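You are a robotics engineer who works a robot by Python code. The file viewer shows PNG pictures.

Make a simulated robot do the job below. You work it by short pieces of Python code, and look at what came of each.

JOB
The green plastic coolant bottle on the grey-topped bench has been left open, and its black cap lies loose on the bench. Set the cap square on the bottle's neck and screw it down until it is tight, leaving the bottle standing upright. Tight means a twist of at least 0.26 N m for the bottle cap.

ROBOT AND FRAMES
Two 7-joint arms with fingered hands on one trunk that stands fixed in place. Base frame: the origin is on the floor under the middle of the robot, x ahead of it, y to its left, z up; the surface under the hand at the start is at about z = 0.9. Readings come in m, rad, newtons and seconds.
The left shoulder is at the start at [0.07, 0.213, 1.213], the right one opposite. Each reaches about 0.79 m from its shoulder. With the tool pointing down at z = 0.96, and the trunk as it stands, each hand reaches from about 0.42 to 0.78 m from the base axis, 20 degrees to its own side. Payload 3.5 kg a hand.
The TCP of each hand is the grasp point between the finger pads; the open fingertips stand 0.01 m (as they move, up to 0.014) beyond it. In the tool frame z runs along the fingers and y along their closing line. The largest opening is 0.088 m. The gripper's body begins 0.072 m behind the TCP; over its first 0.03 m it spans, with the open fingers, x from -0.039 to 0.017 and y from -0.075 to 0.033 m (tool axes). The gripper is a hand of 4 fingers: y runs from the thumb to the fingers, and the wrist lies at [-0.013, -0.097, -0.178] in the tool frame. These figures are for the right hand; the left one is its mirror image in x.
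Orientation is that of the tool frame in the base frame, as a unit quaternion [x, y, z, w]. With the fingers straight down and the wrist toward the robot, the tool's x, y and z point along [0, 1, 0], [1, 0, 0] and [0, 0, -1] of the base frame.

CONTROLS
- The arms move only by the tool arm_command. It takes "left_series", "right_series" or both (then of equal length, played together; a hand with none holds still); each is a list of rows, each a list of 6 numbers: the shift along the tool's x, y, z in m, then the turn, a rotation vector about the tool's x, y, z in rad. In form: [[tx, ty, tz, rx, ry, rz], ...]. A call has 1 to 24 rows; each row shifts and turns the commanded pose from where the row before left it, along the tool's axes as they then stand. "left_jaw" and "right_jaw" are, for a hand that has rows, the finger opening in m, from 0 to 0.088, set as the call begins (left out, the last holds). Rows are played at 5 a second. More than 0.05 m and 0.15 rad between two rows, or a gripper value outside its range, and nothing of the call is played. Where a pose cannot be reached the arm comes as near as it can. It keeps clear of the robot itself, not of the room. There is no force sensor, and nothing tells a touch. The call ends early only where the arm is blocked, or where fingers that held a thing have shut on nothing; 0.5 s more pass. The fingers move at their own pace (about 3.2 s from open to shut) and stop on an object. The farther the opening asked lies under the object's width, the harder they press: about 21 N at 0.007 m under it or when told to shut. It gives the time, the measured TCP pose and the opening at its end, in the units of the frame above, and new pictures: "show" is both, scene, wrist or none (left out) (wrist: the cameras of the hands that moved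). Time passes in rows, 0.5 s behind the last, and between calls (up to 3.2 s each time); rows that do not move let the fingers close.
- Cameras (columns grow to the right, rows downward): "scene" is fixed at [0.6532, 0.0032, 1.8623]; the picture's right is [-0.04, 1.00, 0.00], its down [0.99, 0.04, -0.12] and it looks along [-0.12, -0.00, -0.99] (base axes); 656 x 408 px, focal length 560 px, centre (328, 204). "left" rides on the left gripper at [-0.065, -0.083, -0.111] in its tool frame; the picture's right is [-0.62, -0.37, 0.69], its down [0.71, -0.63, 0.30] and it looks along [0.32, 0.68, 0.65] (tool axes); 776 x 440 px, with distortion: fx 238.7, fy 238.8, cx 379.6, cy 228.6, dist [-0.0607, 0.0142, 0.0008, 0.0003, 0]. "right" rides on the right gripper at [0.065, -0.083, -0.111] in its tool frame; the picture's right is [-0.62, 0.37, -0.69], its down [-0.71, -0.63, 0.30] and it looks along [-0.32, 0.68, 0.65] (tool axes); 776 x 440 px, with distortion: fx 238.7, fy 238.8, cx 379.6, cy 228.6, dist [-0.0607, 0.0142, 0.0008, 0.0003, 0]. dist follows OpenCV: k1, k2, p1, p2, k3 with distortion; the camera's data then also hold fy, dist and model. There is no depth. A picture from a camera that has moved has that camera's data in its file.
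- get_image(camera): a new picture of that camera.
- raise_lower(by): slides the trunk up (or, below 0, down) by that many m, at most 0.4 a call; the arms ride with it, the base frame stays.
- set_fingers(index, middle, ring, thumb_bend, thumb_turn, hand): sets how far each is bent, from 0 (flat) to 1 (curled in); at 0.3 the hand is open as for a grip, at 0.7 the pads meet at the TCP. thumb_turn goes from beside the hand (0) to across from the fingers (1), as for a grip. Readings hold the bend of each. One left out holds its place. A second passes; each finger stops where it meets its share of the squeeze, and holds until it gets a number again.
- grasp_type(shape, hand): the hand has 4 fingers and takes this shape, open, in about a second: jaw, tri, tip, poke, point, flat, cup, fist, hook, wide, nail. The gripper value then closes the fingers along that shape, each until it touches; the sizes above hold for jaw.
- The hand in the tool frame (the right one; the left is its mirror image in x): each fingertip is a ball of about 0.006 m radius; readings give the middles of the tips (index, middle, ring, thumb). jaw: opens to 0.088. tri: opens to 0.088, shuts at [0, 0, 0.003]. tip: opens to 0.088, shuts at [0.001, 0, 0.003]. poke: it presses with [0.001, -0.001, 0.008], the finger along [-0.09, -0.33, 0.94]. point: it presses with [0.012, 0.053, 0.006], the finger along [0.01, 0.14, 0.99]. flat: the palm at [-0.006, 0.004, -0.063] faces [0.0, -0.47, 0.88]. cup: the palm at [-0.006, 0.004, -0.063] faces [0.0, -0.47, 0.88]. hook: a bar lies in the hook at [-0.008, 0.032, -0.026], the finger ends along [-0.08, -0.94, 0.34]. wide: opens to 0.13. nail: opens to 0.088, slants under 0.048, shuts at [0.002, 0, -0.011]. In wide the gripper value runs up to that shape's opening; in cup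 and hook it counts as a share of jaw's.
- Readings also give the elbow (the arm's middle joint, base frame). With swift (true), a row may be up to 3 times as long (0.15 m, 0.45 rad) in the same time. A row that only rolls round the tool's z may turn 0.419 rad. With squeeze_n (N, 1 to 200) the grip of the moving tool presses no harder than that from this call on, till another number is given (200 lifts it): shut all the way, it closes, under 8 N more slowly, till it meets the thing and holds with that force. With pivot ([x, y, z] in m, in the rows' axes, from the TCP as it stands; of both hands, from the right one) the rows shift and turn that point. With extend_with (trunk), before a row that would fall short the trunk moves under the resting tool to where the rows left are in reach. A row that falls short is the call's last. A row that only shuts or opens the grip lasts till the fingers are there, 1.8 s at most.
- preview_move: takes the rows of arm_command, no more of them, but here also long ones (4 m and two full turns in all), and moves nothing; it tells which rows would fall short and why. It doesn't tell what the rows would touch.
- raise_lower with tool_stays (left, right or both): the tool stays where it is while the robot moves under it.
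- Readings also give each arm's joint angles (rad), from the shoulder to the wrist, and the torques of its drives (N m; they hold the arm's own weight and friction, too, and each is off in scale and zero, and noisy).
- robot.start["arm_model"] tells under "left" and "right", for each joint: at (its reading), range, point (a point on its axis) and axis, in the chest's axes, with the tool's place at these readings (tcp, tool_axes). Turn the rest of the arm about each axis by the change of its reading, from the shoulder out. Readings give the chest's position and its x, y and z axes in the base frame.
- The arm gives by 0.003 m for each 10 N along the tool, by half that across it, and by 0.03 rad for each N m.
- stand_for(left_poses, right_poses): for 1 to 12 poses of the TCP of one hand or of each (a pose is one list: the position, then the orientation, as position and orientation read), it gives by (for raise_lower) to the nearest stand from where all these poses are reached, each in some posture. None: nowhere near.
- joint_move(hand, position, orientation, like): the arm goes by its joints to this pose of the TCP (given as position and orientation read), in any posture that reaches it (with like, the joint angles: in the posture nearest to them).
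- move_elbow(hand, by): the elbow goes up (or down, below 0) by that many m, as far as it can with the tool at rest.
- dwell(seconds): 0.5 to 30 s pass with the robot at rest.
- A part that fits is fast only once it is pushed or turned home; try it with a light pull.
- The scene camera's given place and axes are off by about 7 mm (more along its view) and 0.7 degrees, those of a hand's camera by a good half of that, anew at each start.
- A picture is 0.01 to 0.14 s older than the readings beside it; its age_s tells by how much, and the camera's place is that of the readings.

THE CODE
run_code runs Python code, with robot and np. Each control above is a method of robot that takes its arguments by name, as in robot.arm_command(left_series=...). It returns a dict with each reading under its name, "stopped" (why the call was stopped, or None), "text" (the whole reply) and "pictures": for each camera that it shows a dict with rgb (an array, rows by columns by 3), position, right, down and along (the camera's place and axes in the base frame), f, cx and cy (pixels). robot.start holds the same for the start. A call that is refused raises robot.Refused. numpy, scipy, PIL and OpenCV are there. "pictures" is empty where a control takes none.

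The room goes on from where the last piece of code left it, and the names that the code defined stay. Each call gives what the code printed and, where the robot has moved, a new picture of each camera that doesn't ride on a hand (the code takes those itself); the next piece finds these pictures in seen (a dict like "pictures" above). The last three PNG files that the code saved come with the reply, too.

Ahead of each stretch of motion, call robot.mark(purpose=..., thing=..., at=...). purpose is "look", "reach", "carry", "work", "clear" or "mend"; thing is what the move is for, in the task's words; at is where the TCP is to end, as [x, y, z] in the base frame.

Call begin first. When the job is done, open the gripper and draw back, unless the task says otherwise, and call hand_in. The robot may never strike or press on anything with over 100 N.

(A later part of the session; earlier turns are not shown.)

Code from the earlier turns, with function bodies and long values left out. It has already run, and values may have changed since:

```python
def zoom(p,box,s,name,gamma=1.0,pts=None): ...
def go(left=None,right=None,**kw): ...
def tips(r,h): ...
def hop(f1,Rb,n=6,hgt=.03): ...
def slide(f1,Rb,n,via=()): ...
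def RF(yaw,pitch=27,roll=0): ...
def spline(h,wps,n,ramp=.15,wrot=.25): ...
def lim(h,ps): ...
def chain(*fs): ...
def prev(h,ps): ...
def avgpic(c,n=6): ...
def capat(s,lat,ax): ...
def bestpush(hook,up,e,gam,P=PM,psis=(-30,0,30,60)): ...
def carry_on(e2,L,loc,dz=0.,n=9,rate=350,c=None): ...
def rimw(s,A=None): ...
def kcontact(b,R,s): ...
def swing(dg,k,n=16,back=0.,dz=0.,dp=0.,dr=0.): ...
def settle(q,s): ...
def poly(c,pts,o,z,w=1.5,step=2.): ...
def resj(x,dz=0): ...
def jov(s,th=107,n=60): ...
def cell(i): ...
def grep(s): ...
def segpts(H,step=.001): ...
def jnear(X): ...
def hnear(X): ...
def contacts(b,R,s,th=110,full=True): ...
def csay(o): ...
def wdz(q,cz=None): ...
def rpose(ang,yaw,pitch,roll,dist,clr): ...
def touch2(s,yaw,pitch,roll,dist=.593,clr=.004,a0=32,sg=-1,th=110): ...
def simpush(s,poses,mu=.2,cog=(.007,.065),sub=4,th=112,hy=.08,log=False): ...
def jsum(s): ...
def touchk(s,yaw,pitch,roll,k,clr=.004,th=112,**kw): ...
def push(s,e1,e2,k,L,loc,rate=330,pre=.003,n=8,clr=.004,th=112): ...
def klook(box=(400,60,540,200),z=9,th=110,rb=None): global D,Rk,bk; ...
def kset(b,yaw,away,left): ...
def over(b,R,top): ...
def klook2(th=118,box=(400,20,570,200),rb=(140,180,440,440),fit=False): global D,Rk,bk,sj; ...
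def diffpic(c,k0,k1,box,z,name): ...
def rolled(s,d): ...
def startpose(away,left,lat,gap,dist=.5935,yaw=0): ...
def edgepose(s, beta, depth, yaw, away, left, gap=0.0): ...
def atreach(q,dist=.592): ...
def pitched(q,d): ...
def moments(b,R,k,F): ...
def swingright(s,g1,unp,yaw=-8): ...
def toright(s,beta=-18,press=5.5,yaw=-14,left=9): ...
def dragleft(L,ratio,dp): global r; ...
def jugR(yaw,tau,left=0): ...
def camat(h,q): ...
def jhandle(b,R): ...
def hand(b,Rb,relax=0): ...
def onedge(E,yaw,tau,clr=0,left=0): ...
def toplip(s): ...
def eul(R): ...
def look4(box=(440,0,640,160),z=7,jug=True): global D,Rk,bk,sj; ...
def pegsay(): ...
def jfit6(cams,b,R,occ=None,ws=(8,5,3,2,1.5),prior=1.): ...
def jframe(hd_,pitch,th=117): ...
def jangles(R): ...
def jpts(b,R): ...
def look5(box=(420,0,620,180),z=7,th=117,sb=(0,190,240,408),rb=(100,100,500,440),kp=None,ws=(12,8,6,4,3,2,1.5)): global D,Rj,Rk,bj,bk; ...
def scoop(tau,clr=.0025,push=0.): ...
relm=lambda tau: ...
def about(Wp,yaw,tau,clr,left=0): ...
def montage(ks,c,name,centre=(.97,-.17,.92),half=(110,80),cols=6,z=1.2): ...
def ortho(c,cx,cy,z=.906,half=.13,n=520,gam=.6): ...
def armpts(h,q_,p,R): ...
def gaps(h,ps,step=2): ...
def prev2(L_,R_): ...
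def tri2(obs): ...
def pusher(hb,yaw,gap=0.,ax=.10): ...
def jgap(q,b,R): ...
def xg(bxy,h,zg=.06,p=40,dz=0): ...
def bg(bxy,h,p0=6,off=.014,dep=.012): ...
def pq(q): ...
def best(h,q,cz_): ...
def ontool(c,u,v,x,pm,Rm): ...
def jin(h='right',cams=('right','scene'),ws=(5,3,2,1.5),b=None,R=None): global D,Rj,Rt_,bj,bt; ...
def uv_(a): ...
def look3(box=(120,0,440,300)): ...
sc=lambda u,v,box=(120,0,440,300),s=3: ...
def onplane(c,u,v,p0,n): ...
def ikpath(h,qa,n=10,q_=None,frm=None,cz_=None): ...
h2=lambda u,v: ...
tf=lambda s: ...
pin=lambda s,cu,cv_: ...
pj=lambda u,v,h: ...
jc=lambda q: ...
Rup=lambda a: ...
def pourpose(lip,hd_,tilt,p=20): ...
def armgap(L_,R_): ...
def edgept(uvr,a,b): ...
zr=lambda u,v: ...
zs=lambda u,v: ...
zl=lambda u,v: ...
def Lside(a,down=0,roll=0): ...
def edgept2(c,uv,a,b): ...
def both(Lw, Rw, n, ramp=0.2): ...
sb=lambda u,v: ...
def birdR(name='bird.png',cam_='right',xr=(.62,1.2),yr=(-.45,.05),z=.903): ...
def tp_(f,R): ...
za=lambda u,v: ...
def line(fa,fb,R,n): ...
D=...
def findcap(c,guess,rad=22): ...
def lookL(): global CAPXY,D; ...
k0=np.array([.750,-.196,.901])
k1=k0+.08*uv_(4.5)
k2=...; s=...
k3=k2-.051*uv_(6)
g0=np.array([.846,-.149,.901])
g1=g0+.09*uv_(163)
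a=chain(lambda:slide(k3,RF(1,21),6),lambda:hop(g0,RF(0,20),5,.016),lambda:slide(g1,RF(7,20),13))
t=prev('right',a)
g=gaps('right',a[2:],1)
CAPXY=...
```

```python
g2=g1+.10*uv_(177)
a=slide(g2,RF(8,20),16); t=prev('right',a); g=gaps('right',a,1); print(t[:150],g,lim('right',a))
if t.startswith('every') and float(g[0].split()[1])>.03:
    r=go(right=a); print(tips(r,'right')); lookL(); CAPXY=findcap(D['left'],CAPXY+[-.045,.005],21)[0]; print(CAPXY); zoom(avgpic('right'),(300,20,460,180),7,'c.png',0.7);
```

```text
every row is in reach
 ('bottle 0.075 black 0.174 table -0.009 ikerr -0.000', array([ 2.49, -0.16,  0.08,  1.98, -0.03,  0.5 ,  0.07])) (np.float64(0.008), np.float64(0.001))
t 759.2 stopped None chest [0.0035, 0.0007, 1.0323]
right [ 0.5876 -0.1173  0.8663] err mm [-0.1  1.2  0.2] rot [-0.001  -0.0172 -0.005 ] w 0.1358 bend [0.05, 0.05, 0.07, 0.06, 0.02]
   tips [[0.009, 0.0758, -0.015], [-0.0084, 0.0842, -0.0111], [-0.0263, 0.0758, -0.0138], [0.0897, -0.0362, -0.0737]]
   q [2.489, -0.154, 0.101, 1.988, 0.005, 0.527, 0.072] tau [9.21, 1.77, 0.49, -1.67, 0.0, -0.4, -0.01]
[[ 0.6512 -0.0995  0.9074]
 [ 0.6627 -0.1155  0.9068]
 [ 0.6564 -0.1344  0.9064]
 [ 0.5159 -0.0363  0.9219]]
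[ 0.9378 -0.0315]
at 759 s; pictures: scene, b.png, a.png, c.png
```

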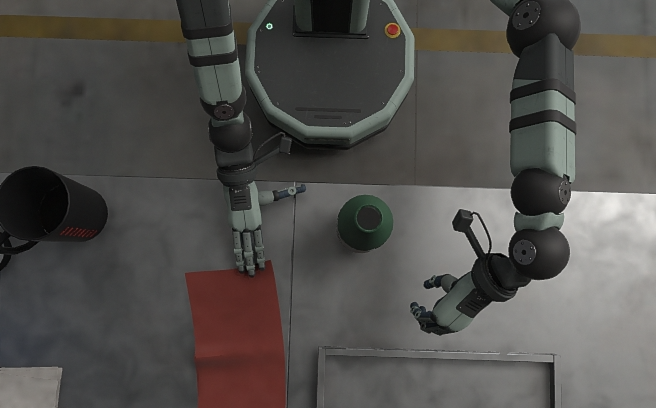

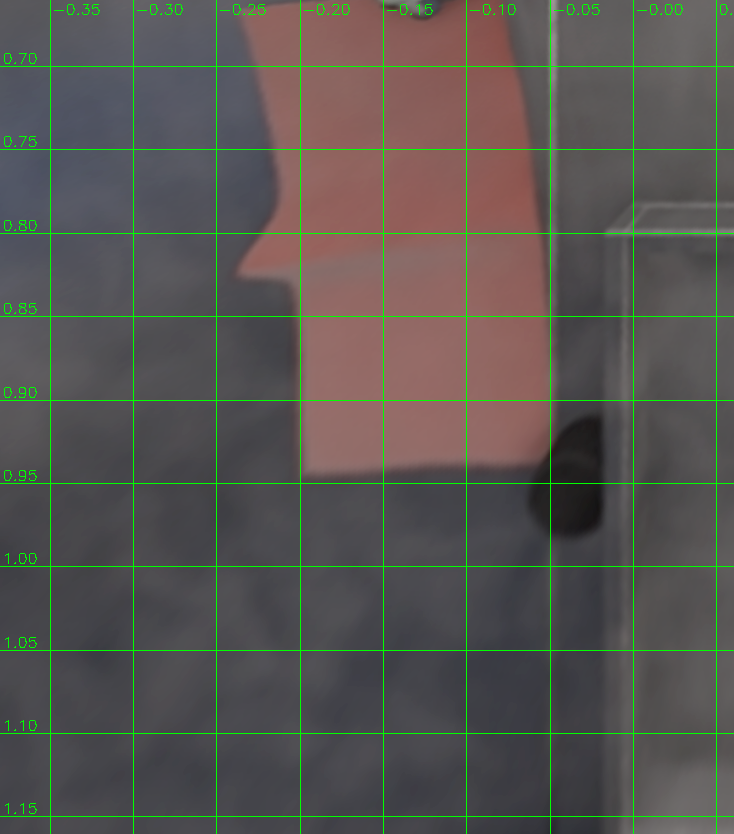

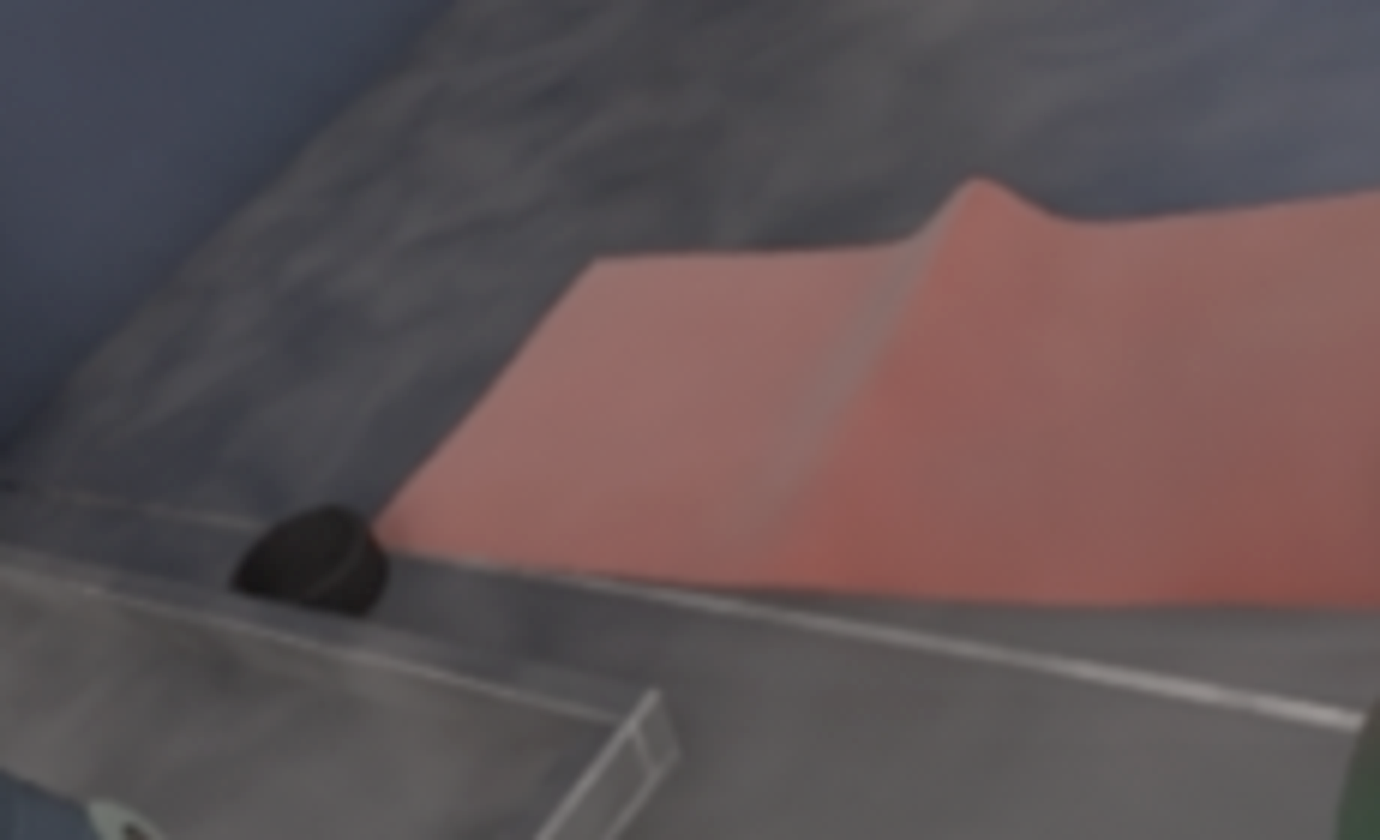

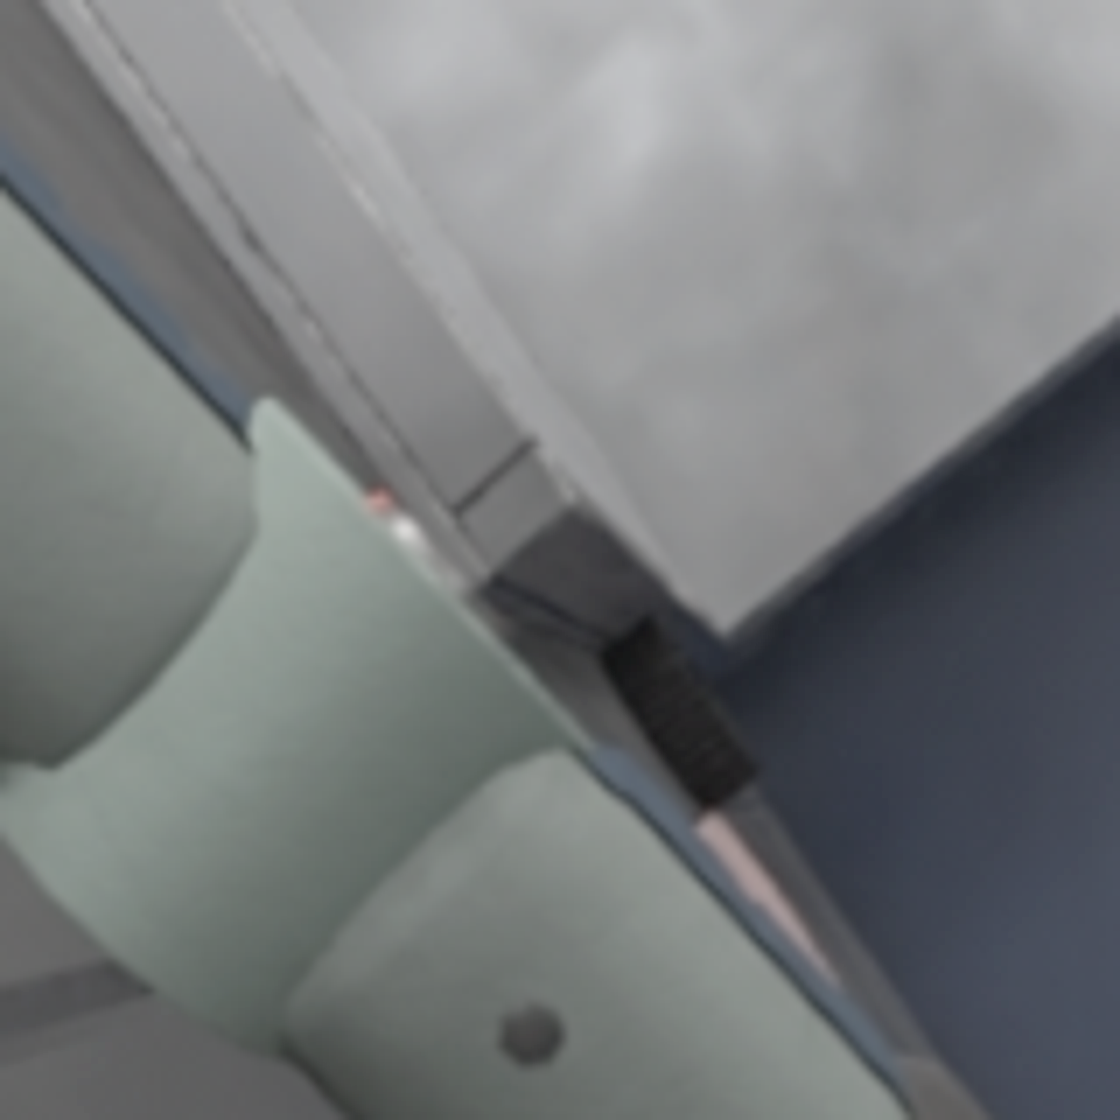

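```python
m0=np.array([.822,-.128,.901]); m1=m0+[.003,-.006,0]
for s in (.890,.888,.886,.884):
    m2=np.array([s,-.134,.901])
    a=chain(lambda:hop(m0,RF(5,20),9,.035),lambda:slide(m2,RF(5,23),12,via=[m1])); t=prev('right',a)
    if t.startswith('every'): break
g=gaps('right',a,1); print(s,t[:150],g,lim('right',a))
if t.startswith('every') and float(g[0].split()[1])>.03:
    r=go(right=a); print(tips(r,'right')); lookL(); print(findcap(D['left'],CAPXY,21)); zoom(avgpic('right'),(300,20,460,180),7,'c.png',0.7);
```

```text
0.89 every row is in reach
 ('bottle 0.074 black 0.149 table -0.012 ikerr -0.009', array([ 1.6 , -0.09, -0.01,  0.2 ,  0.  , -0.35,  0.01])) (np.float64(0.032), np.float64(0.008))
t 763.7 stopped None chest [0.0037, 0.0006, 1.0323]
right [ 0.8202 -0.1321  0.8635] err mm [ 0.6 -1.   1.1] rot [-0.0046 -0.0152 -0.0046] w 0.1357 bend [0.05, 0.06, 0.07, 0.06, 0.02]
   tips [[0.0092, 0.075, -0.0142], [-0.009, 0.0828, -0.0102], [-0.0263, 0.0758, -0.0138], [0.0897, -0.0362, -0.0737]]
   q [1.607, -0.096, -0.007, 0.215, 0.009, -0.328, 0.007] tau [14.79, 0.17, 0.35, -4.53, 0.12, -0.18, 0.05]
[[ 0.8821 -0.1175  0.9068]
 [ 0.8923 -0.1349  0.9064]
 [ 0.8859 -0.1528  0.9069]
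 [ 0.7501 -0.0476  0.9157]]
(array([ 0.9398, -0.031 ]), 348)
at 764 s; pictures: scene, b.png, a.png, c.png
```

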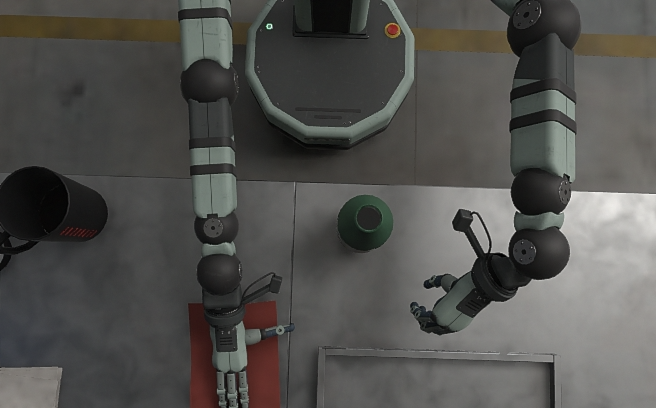

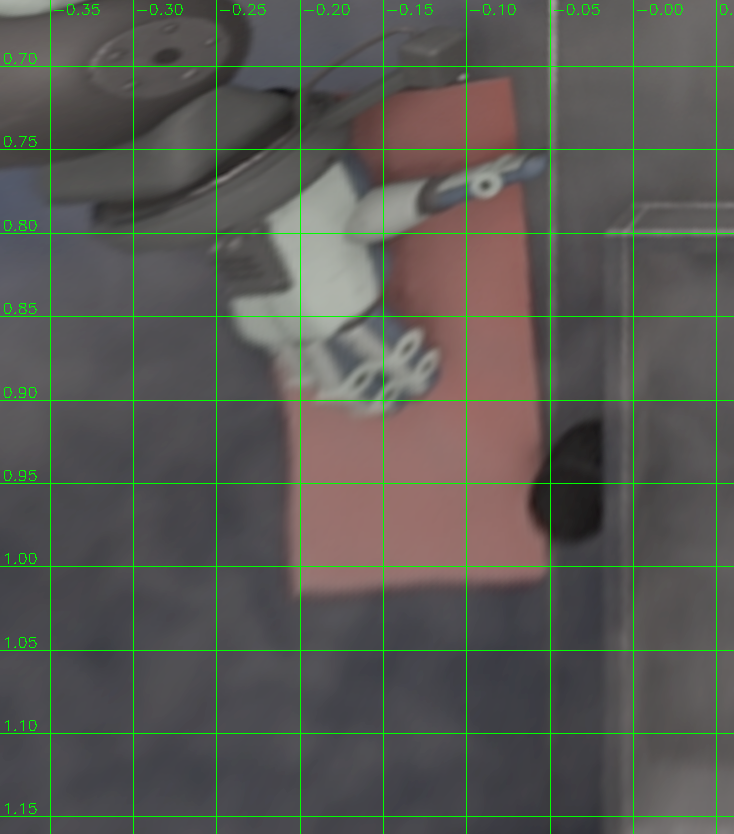

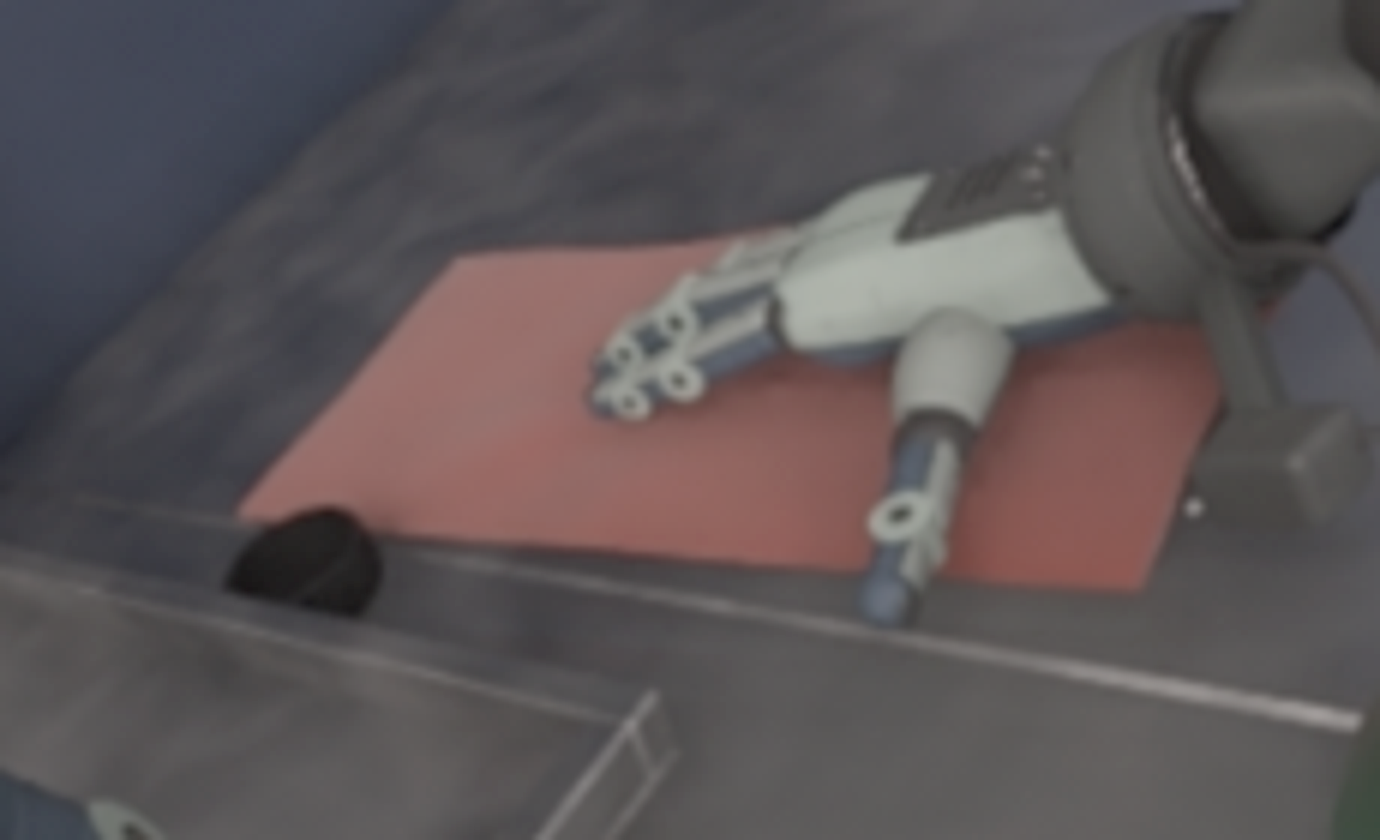

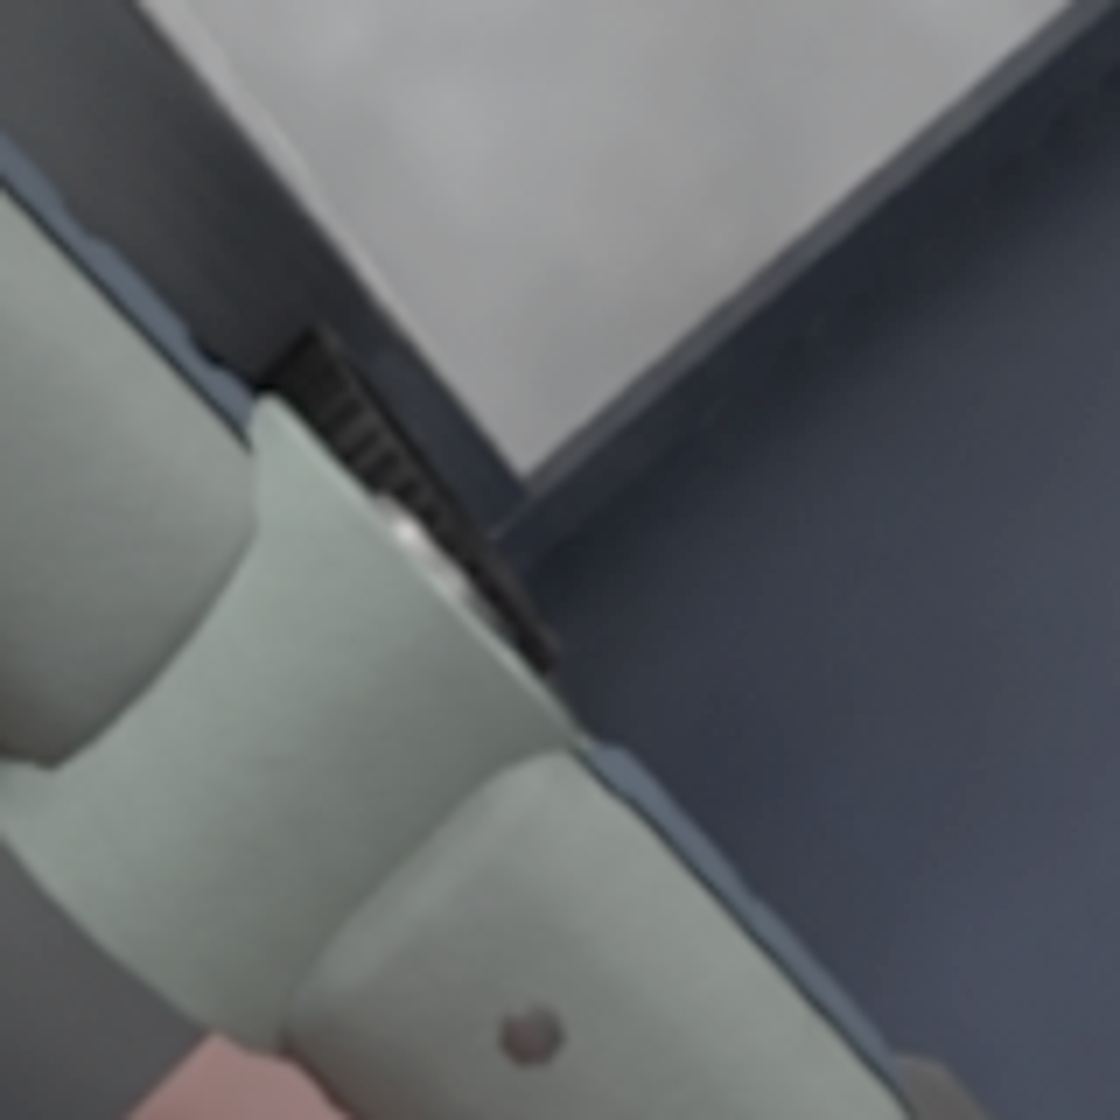

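```python
k0=np.array([.727,-.147,.901]); k1=k0+.14*uv_(3.5)
a=chain(lambda:hop(k0,RF(3,20),8,.025),lambda:slide(k1,RF(3,22),16)); t=prev('right',a); print(t[:100],lim('right',a))
if t.startswith('every'):
    r=go(right=a); print(tips(r,'right')); lookL(); print(findcap(D['left'],CAPXY,21)); zoom(avgpic('right'),(300,20,460,180),7,'c.png',0.7);
```

```text
every row is in reach
 (np.float64(0.034), np.float64(0.011))
t 769.0 stopped None chest [0.0037, 0.0007, 1.0322]
right [ 0.7946 -0.1353  0.8658] err mm [-1.2 -2.1  2.1] rot [-0.0069 -0.0135 -0.0077] w 0.1357 bend [0.05, 0.06, 0.07, 0.06, 0.02]
   tips [[0.0092, 0.075, -0.0142], [-0.009, 0.0836, -0.0106], [-0.0263, 0.0758, -0.0138], [0.0897, -0.0362, -0.0737]]
   q [1.888, -0.119, 0.002, 0.764, 0.047, -0.079, 0.056] tau [14.15, 1.49, 0.36, -4.03, 0.07, -0.24, -0.01]
[[ 0.8578 -0.123   0.9078]
 [ 0.8679 -0.1407  0.908 ]
 [ 0.8603 -0.1584  0.908 ]
 [ 0.7288 -0.048   0.9191]]
(array([ 0.9412, -0.0319]), 370)
at 769 s; pictures: scene, b.png, a.png, c.png
```

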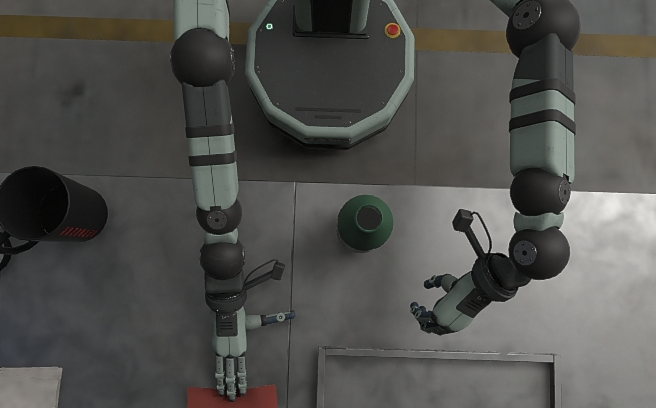

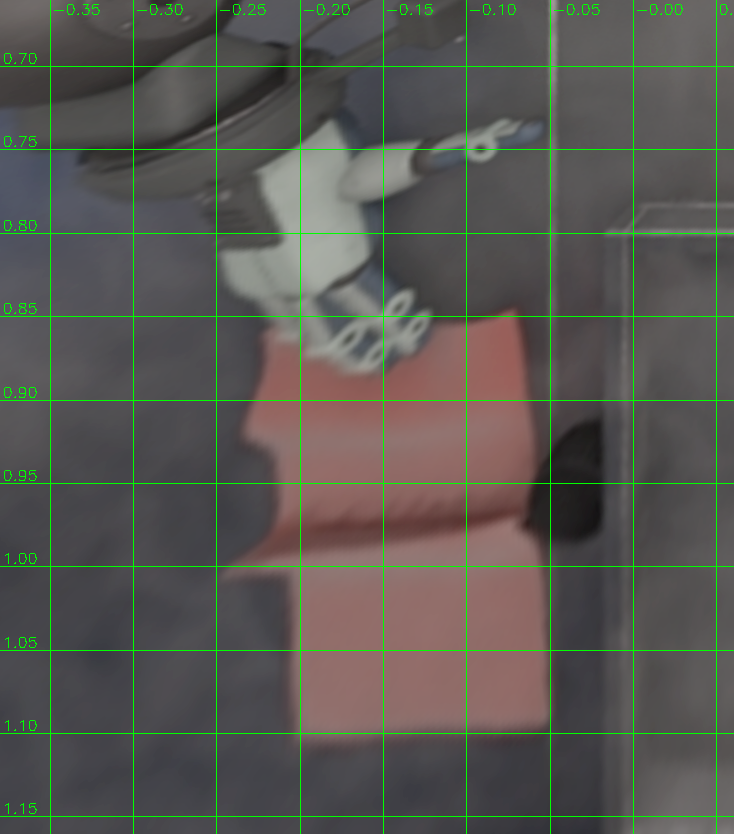

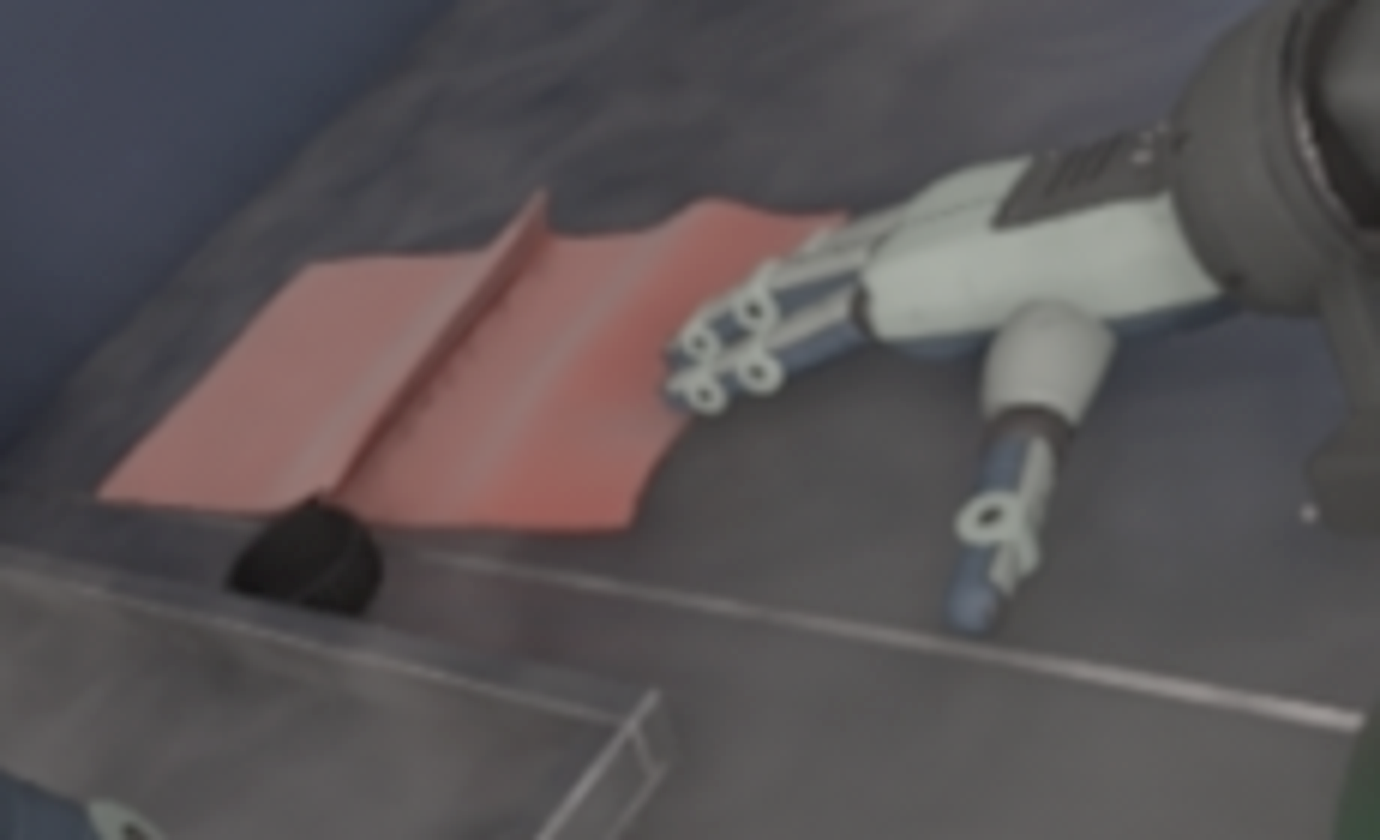

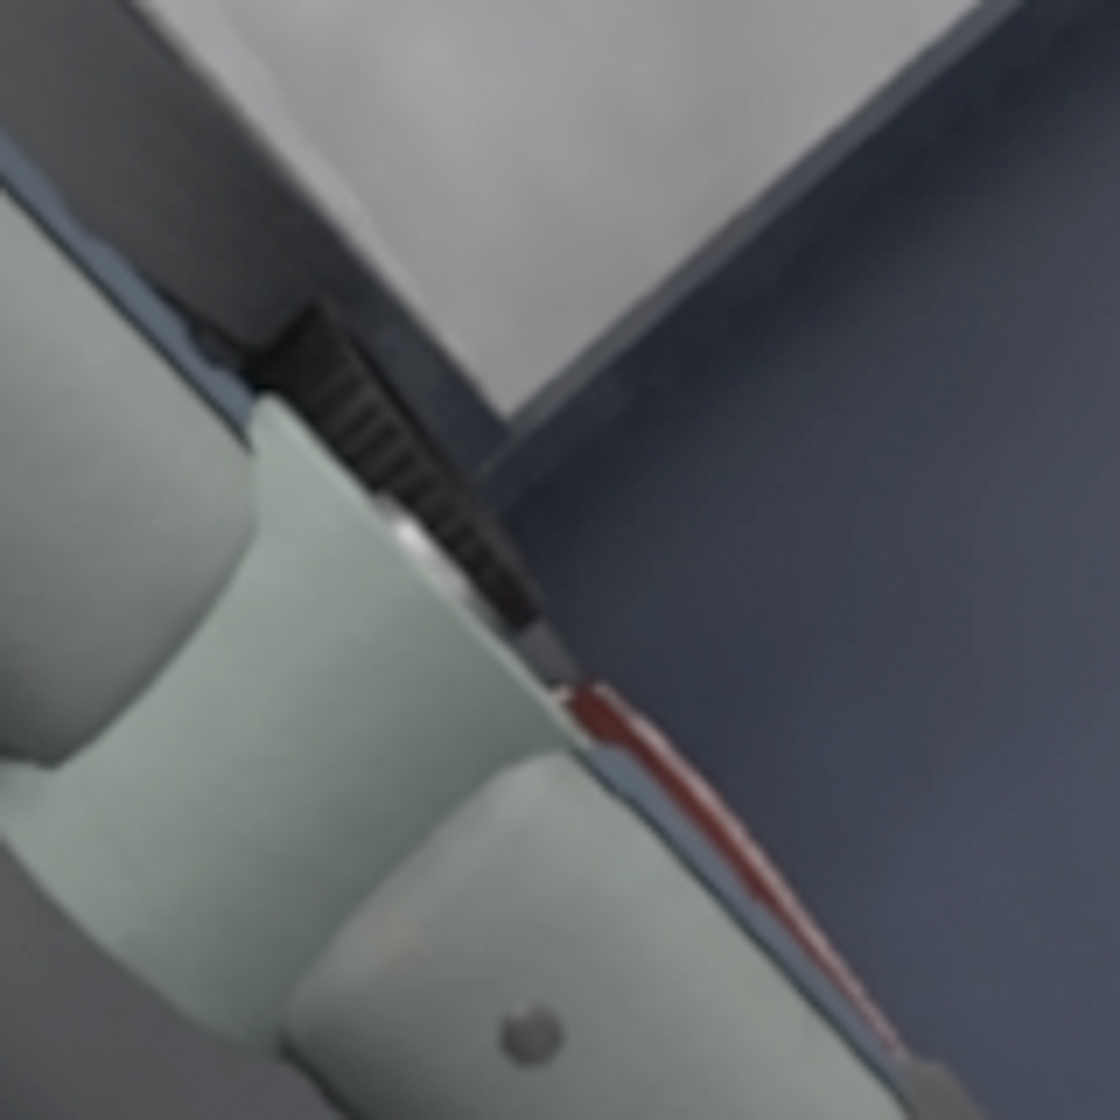

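```python
wp=[tp_([.817,-.131,.901],RF(4,21)),tp_([.78,-.122,.901],RF(6,20)),tp_([.68,-.122,.901],RF(7,20))]
a=spline('right',wp,22,.15); t=prev('right',a); print(t[:100],lim('right',a),gaps('right',a))
if t.startswith('every'):
    r=go(right=a); print(tips(r,'right')); lookL(); zoom(avgpic('right'),(300,20,460,180),7,'c.png',0.7);
```

```text
every row is in reach
 (np.float64(0.01), np.float64(0.013)) ('bottle 0.071 black 0.157 table -0.011 ikerr -0.000', array([ 2.45, -0.13,  0.09,  1.9 ,  0.01,  0.45,  0.06]))
t 773.7 stopped None chest [0.0034, 0.0008, 1.0324]
right [ 0.6057 -0.1216  0.8669] err mm [-1.9  0.2  0.8] rot [ 0.0001 -0.0155 -0.0031] w 0.1358 bend [0.05, 0.05, 0.07, 0.06, 0.02]
   tips [[0.0089, 0.0755, -0.0145], [-0.0086, 0.0844, -0.0105], [-0.0263, 0.0758, -0.0138], [0.0897, -0.0362, -0.0737]]
   q [2.452, -0.166, 0.07, 1.908, -0.009, 0.48, 0.086] tau [9.24, 2.66, -0.1, -1.42, -0.05, -0.61, -0.03]
[[ 0.6695 -0.1049  0.9073]
 [ 0.6813 -0.1211  0.9068]
 [ 0.6743 -0.1398  0.9069]
 [ 0.5354 -0.0396  0.9227]]
at 774 s; pictures: scene, b.png, a.png, c.png
```

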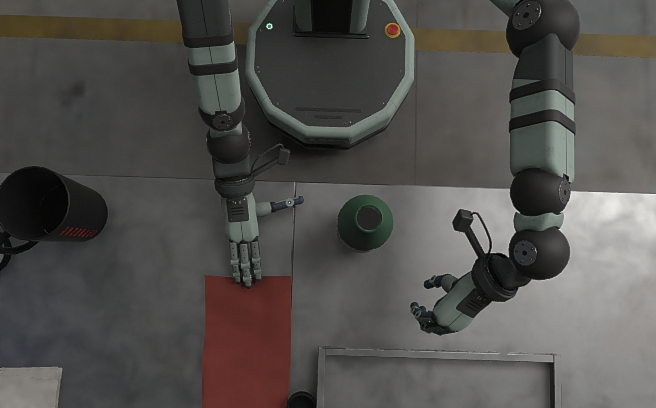

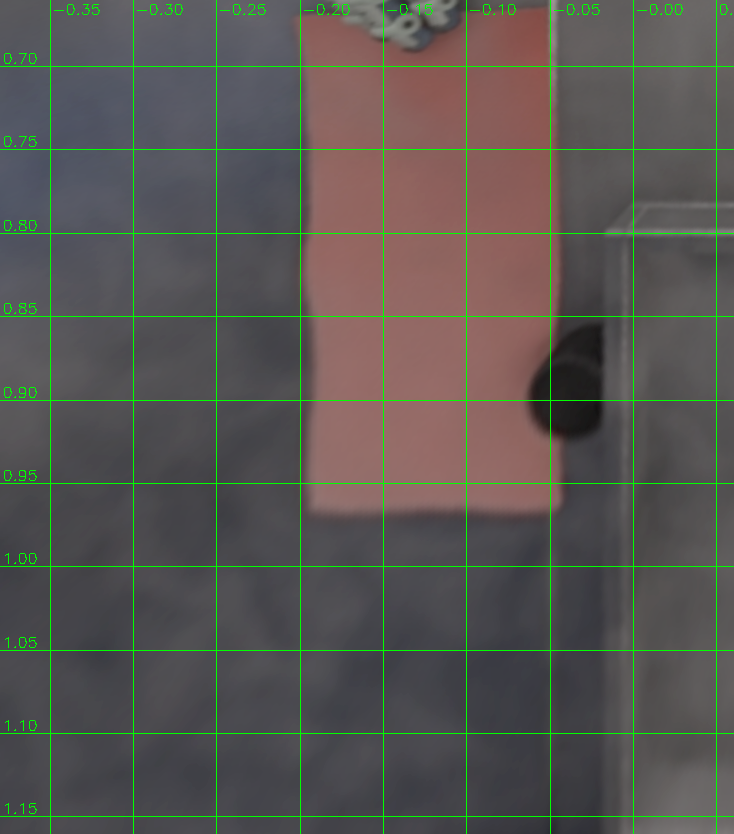

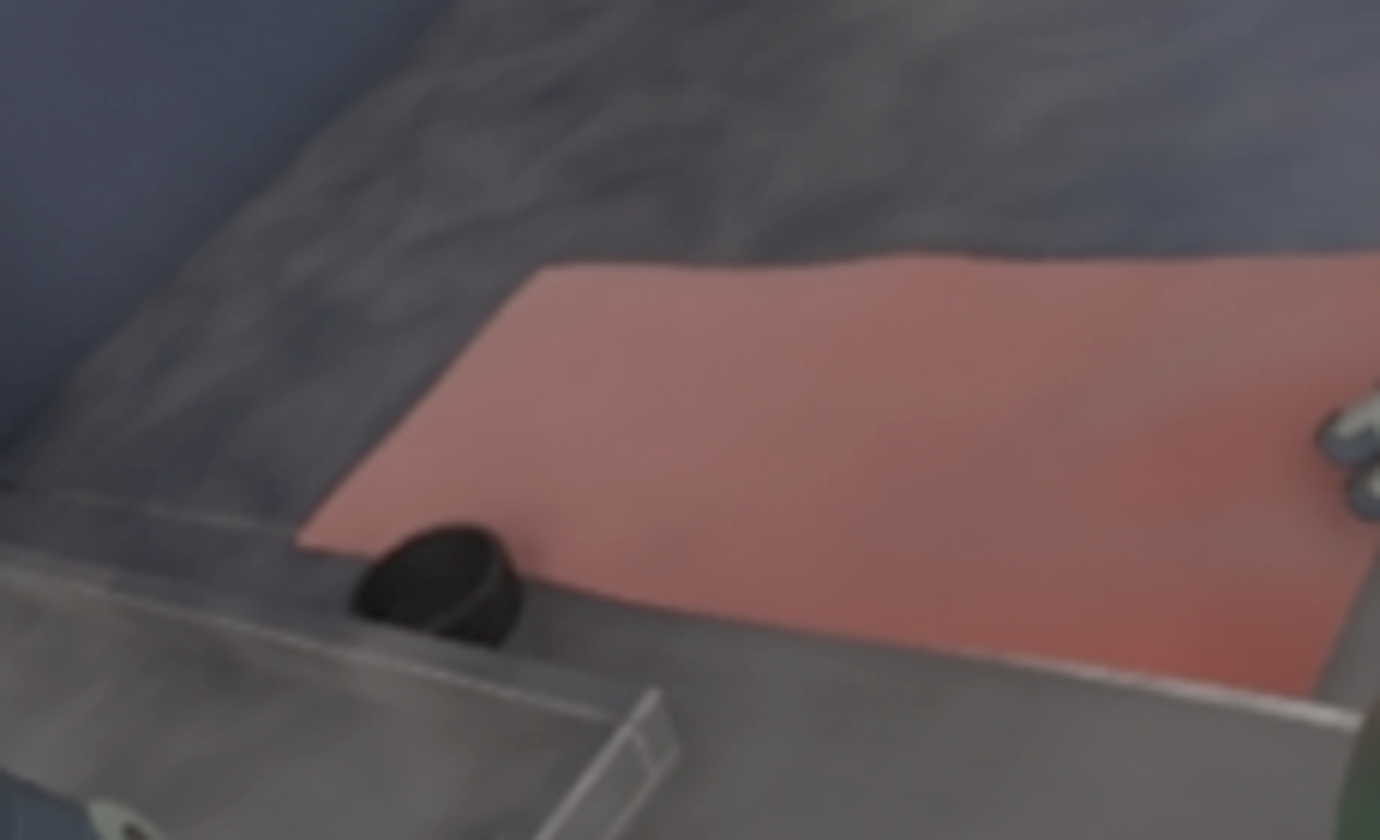

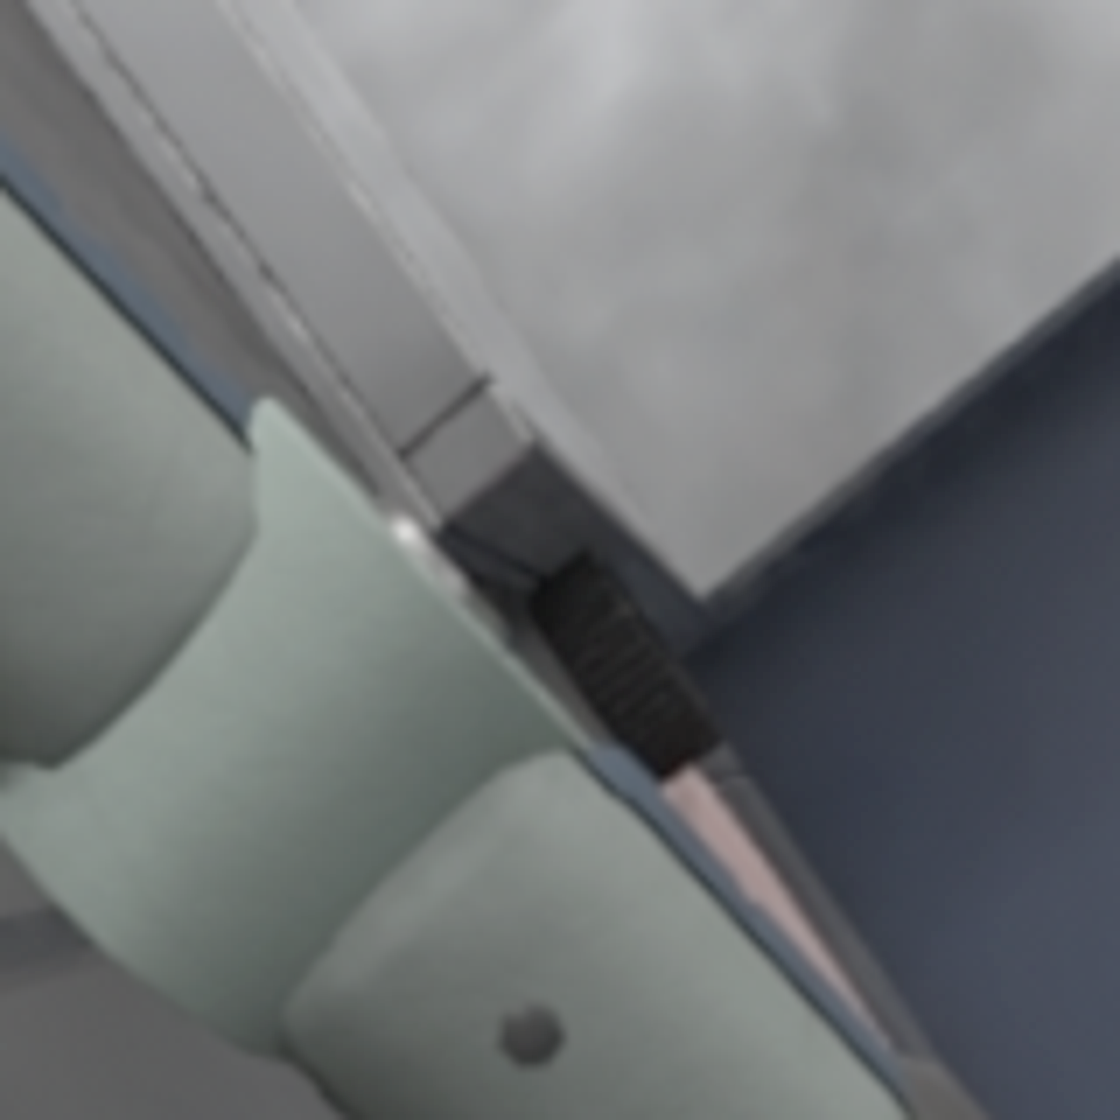

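```python
for xe in (.545,.555,.57,.585):
    a=slide([xe,-.120,.901],RF(11,20),16); t=prev('right',a)
    if t.startswith('every'): break
print(xe,t[:100],lim('right',a),gaps('right',a))
if t.startswith('every'):
    r=go(right=a); print(tips(r,'right')); lookL(); zoom(avgpic('scene'),(160,160,420,408),4,'c.png',0.7);
```

```text
0.545 every row is in reach
 (np.float64(0.011), np.float64(0.005)) ('bottle 0.104 black 0.191 table -0.009 ikerr -0.000', array([ 2.68, -0.14,  0.11,  2.43, -0.09,  0.76, -0.02]))
t 777.3 stopped None chest [0.0033, 0.0004, 1.0324]
right [ 0.4727 -0.1248  0.8674] err mm [-0.1  0.1  1.3] rot [-0.0045 -0.0183 -0.0019] w 0.1358 bend [0.05, 0.05, 0.07, 0.06, 0.02]
   tips [[0.0089, 0.0755, -0.0145], [-0.0086, 0.0844, -0.0105], [-0.0263, 0.0758, -0.0138], [0.0897, -0.0362, -0.0737]]
   q [2.679, -0.147, 0.124, 2.443, -0.065, 0.794, 0.005] tau [6.3, 2.58, 0.14, -0.87, 0.0, -0.42, -0.04]
[[ 0.5351 -0.1034  0.9079]
 [ 0.548  -0.1188  0.9075]
 [ 0.5423 -0.1379  0.9076]
 [ 0.3966 -0.0477  0.9225]]
at 777 s; pictures: scene, b.png, a.png, c.png
```

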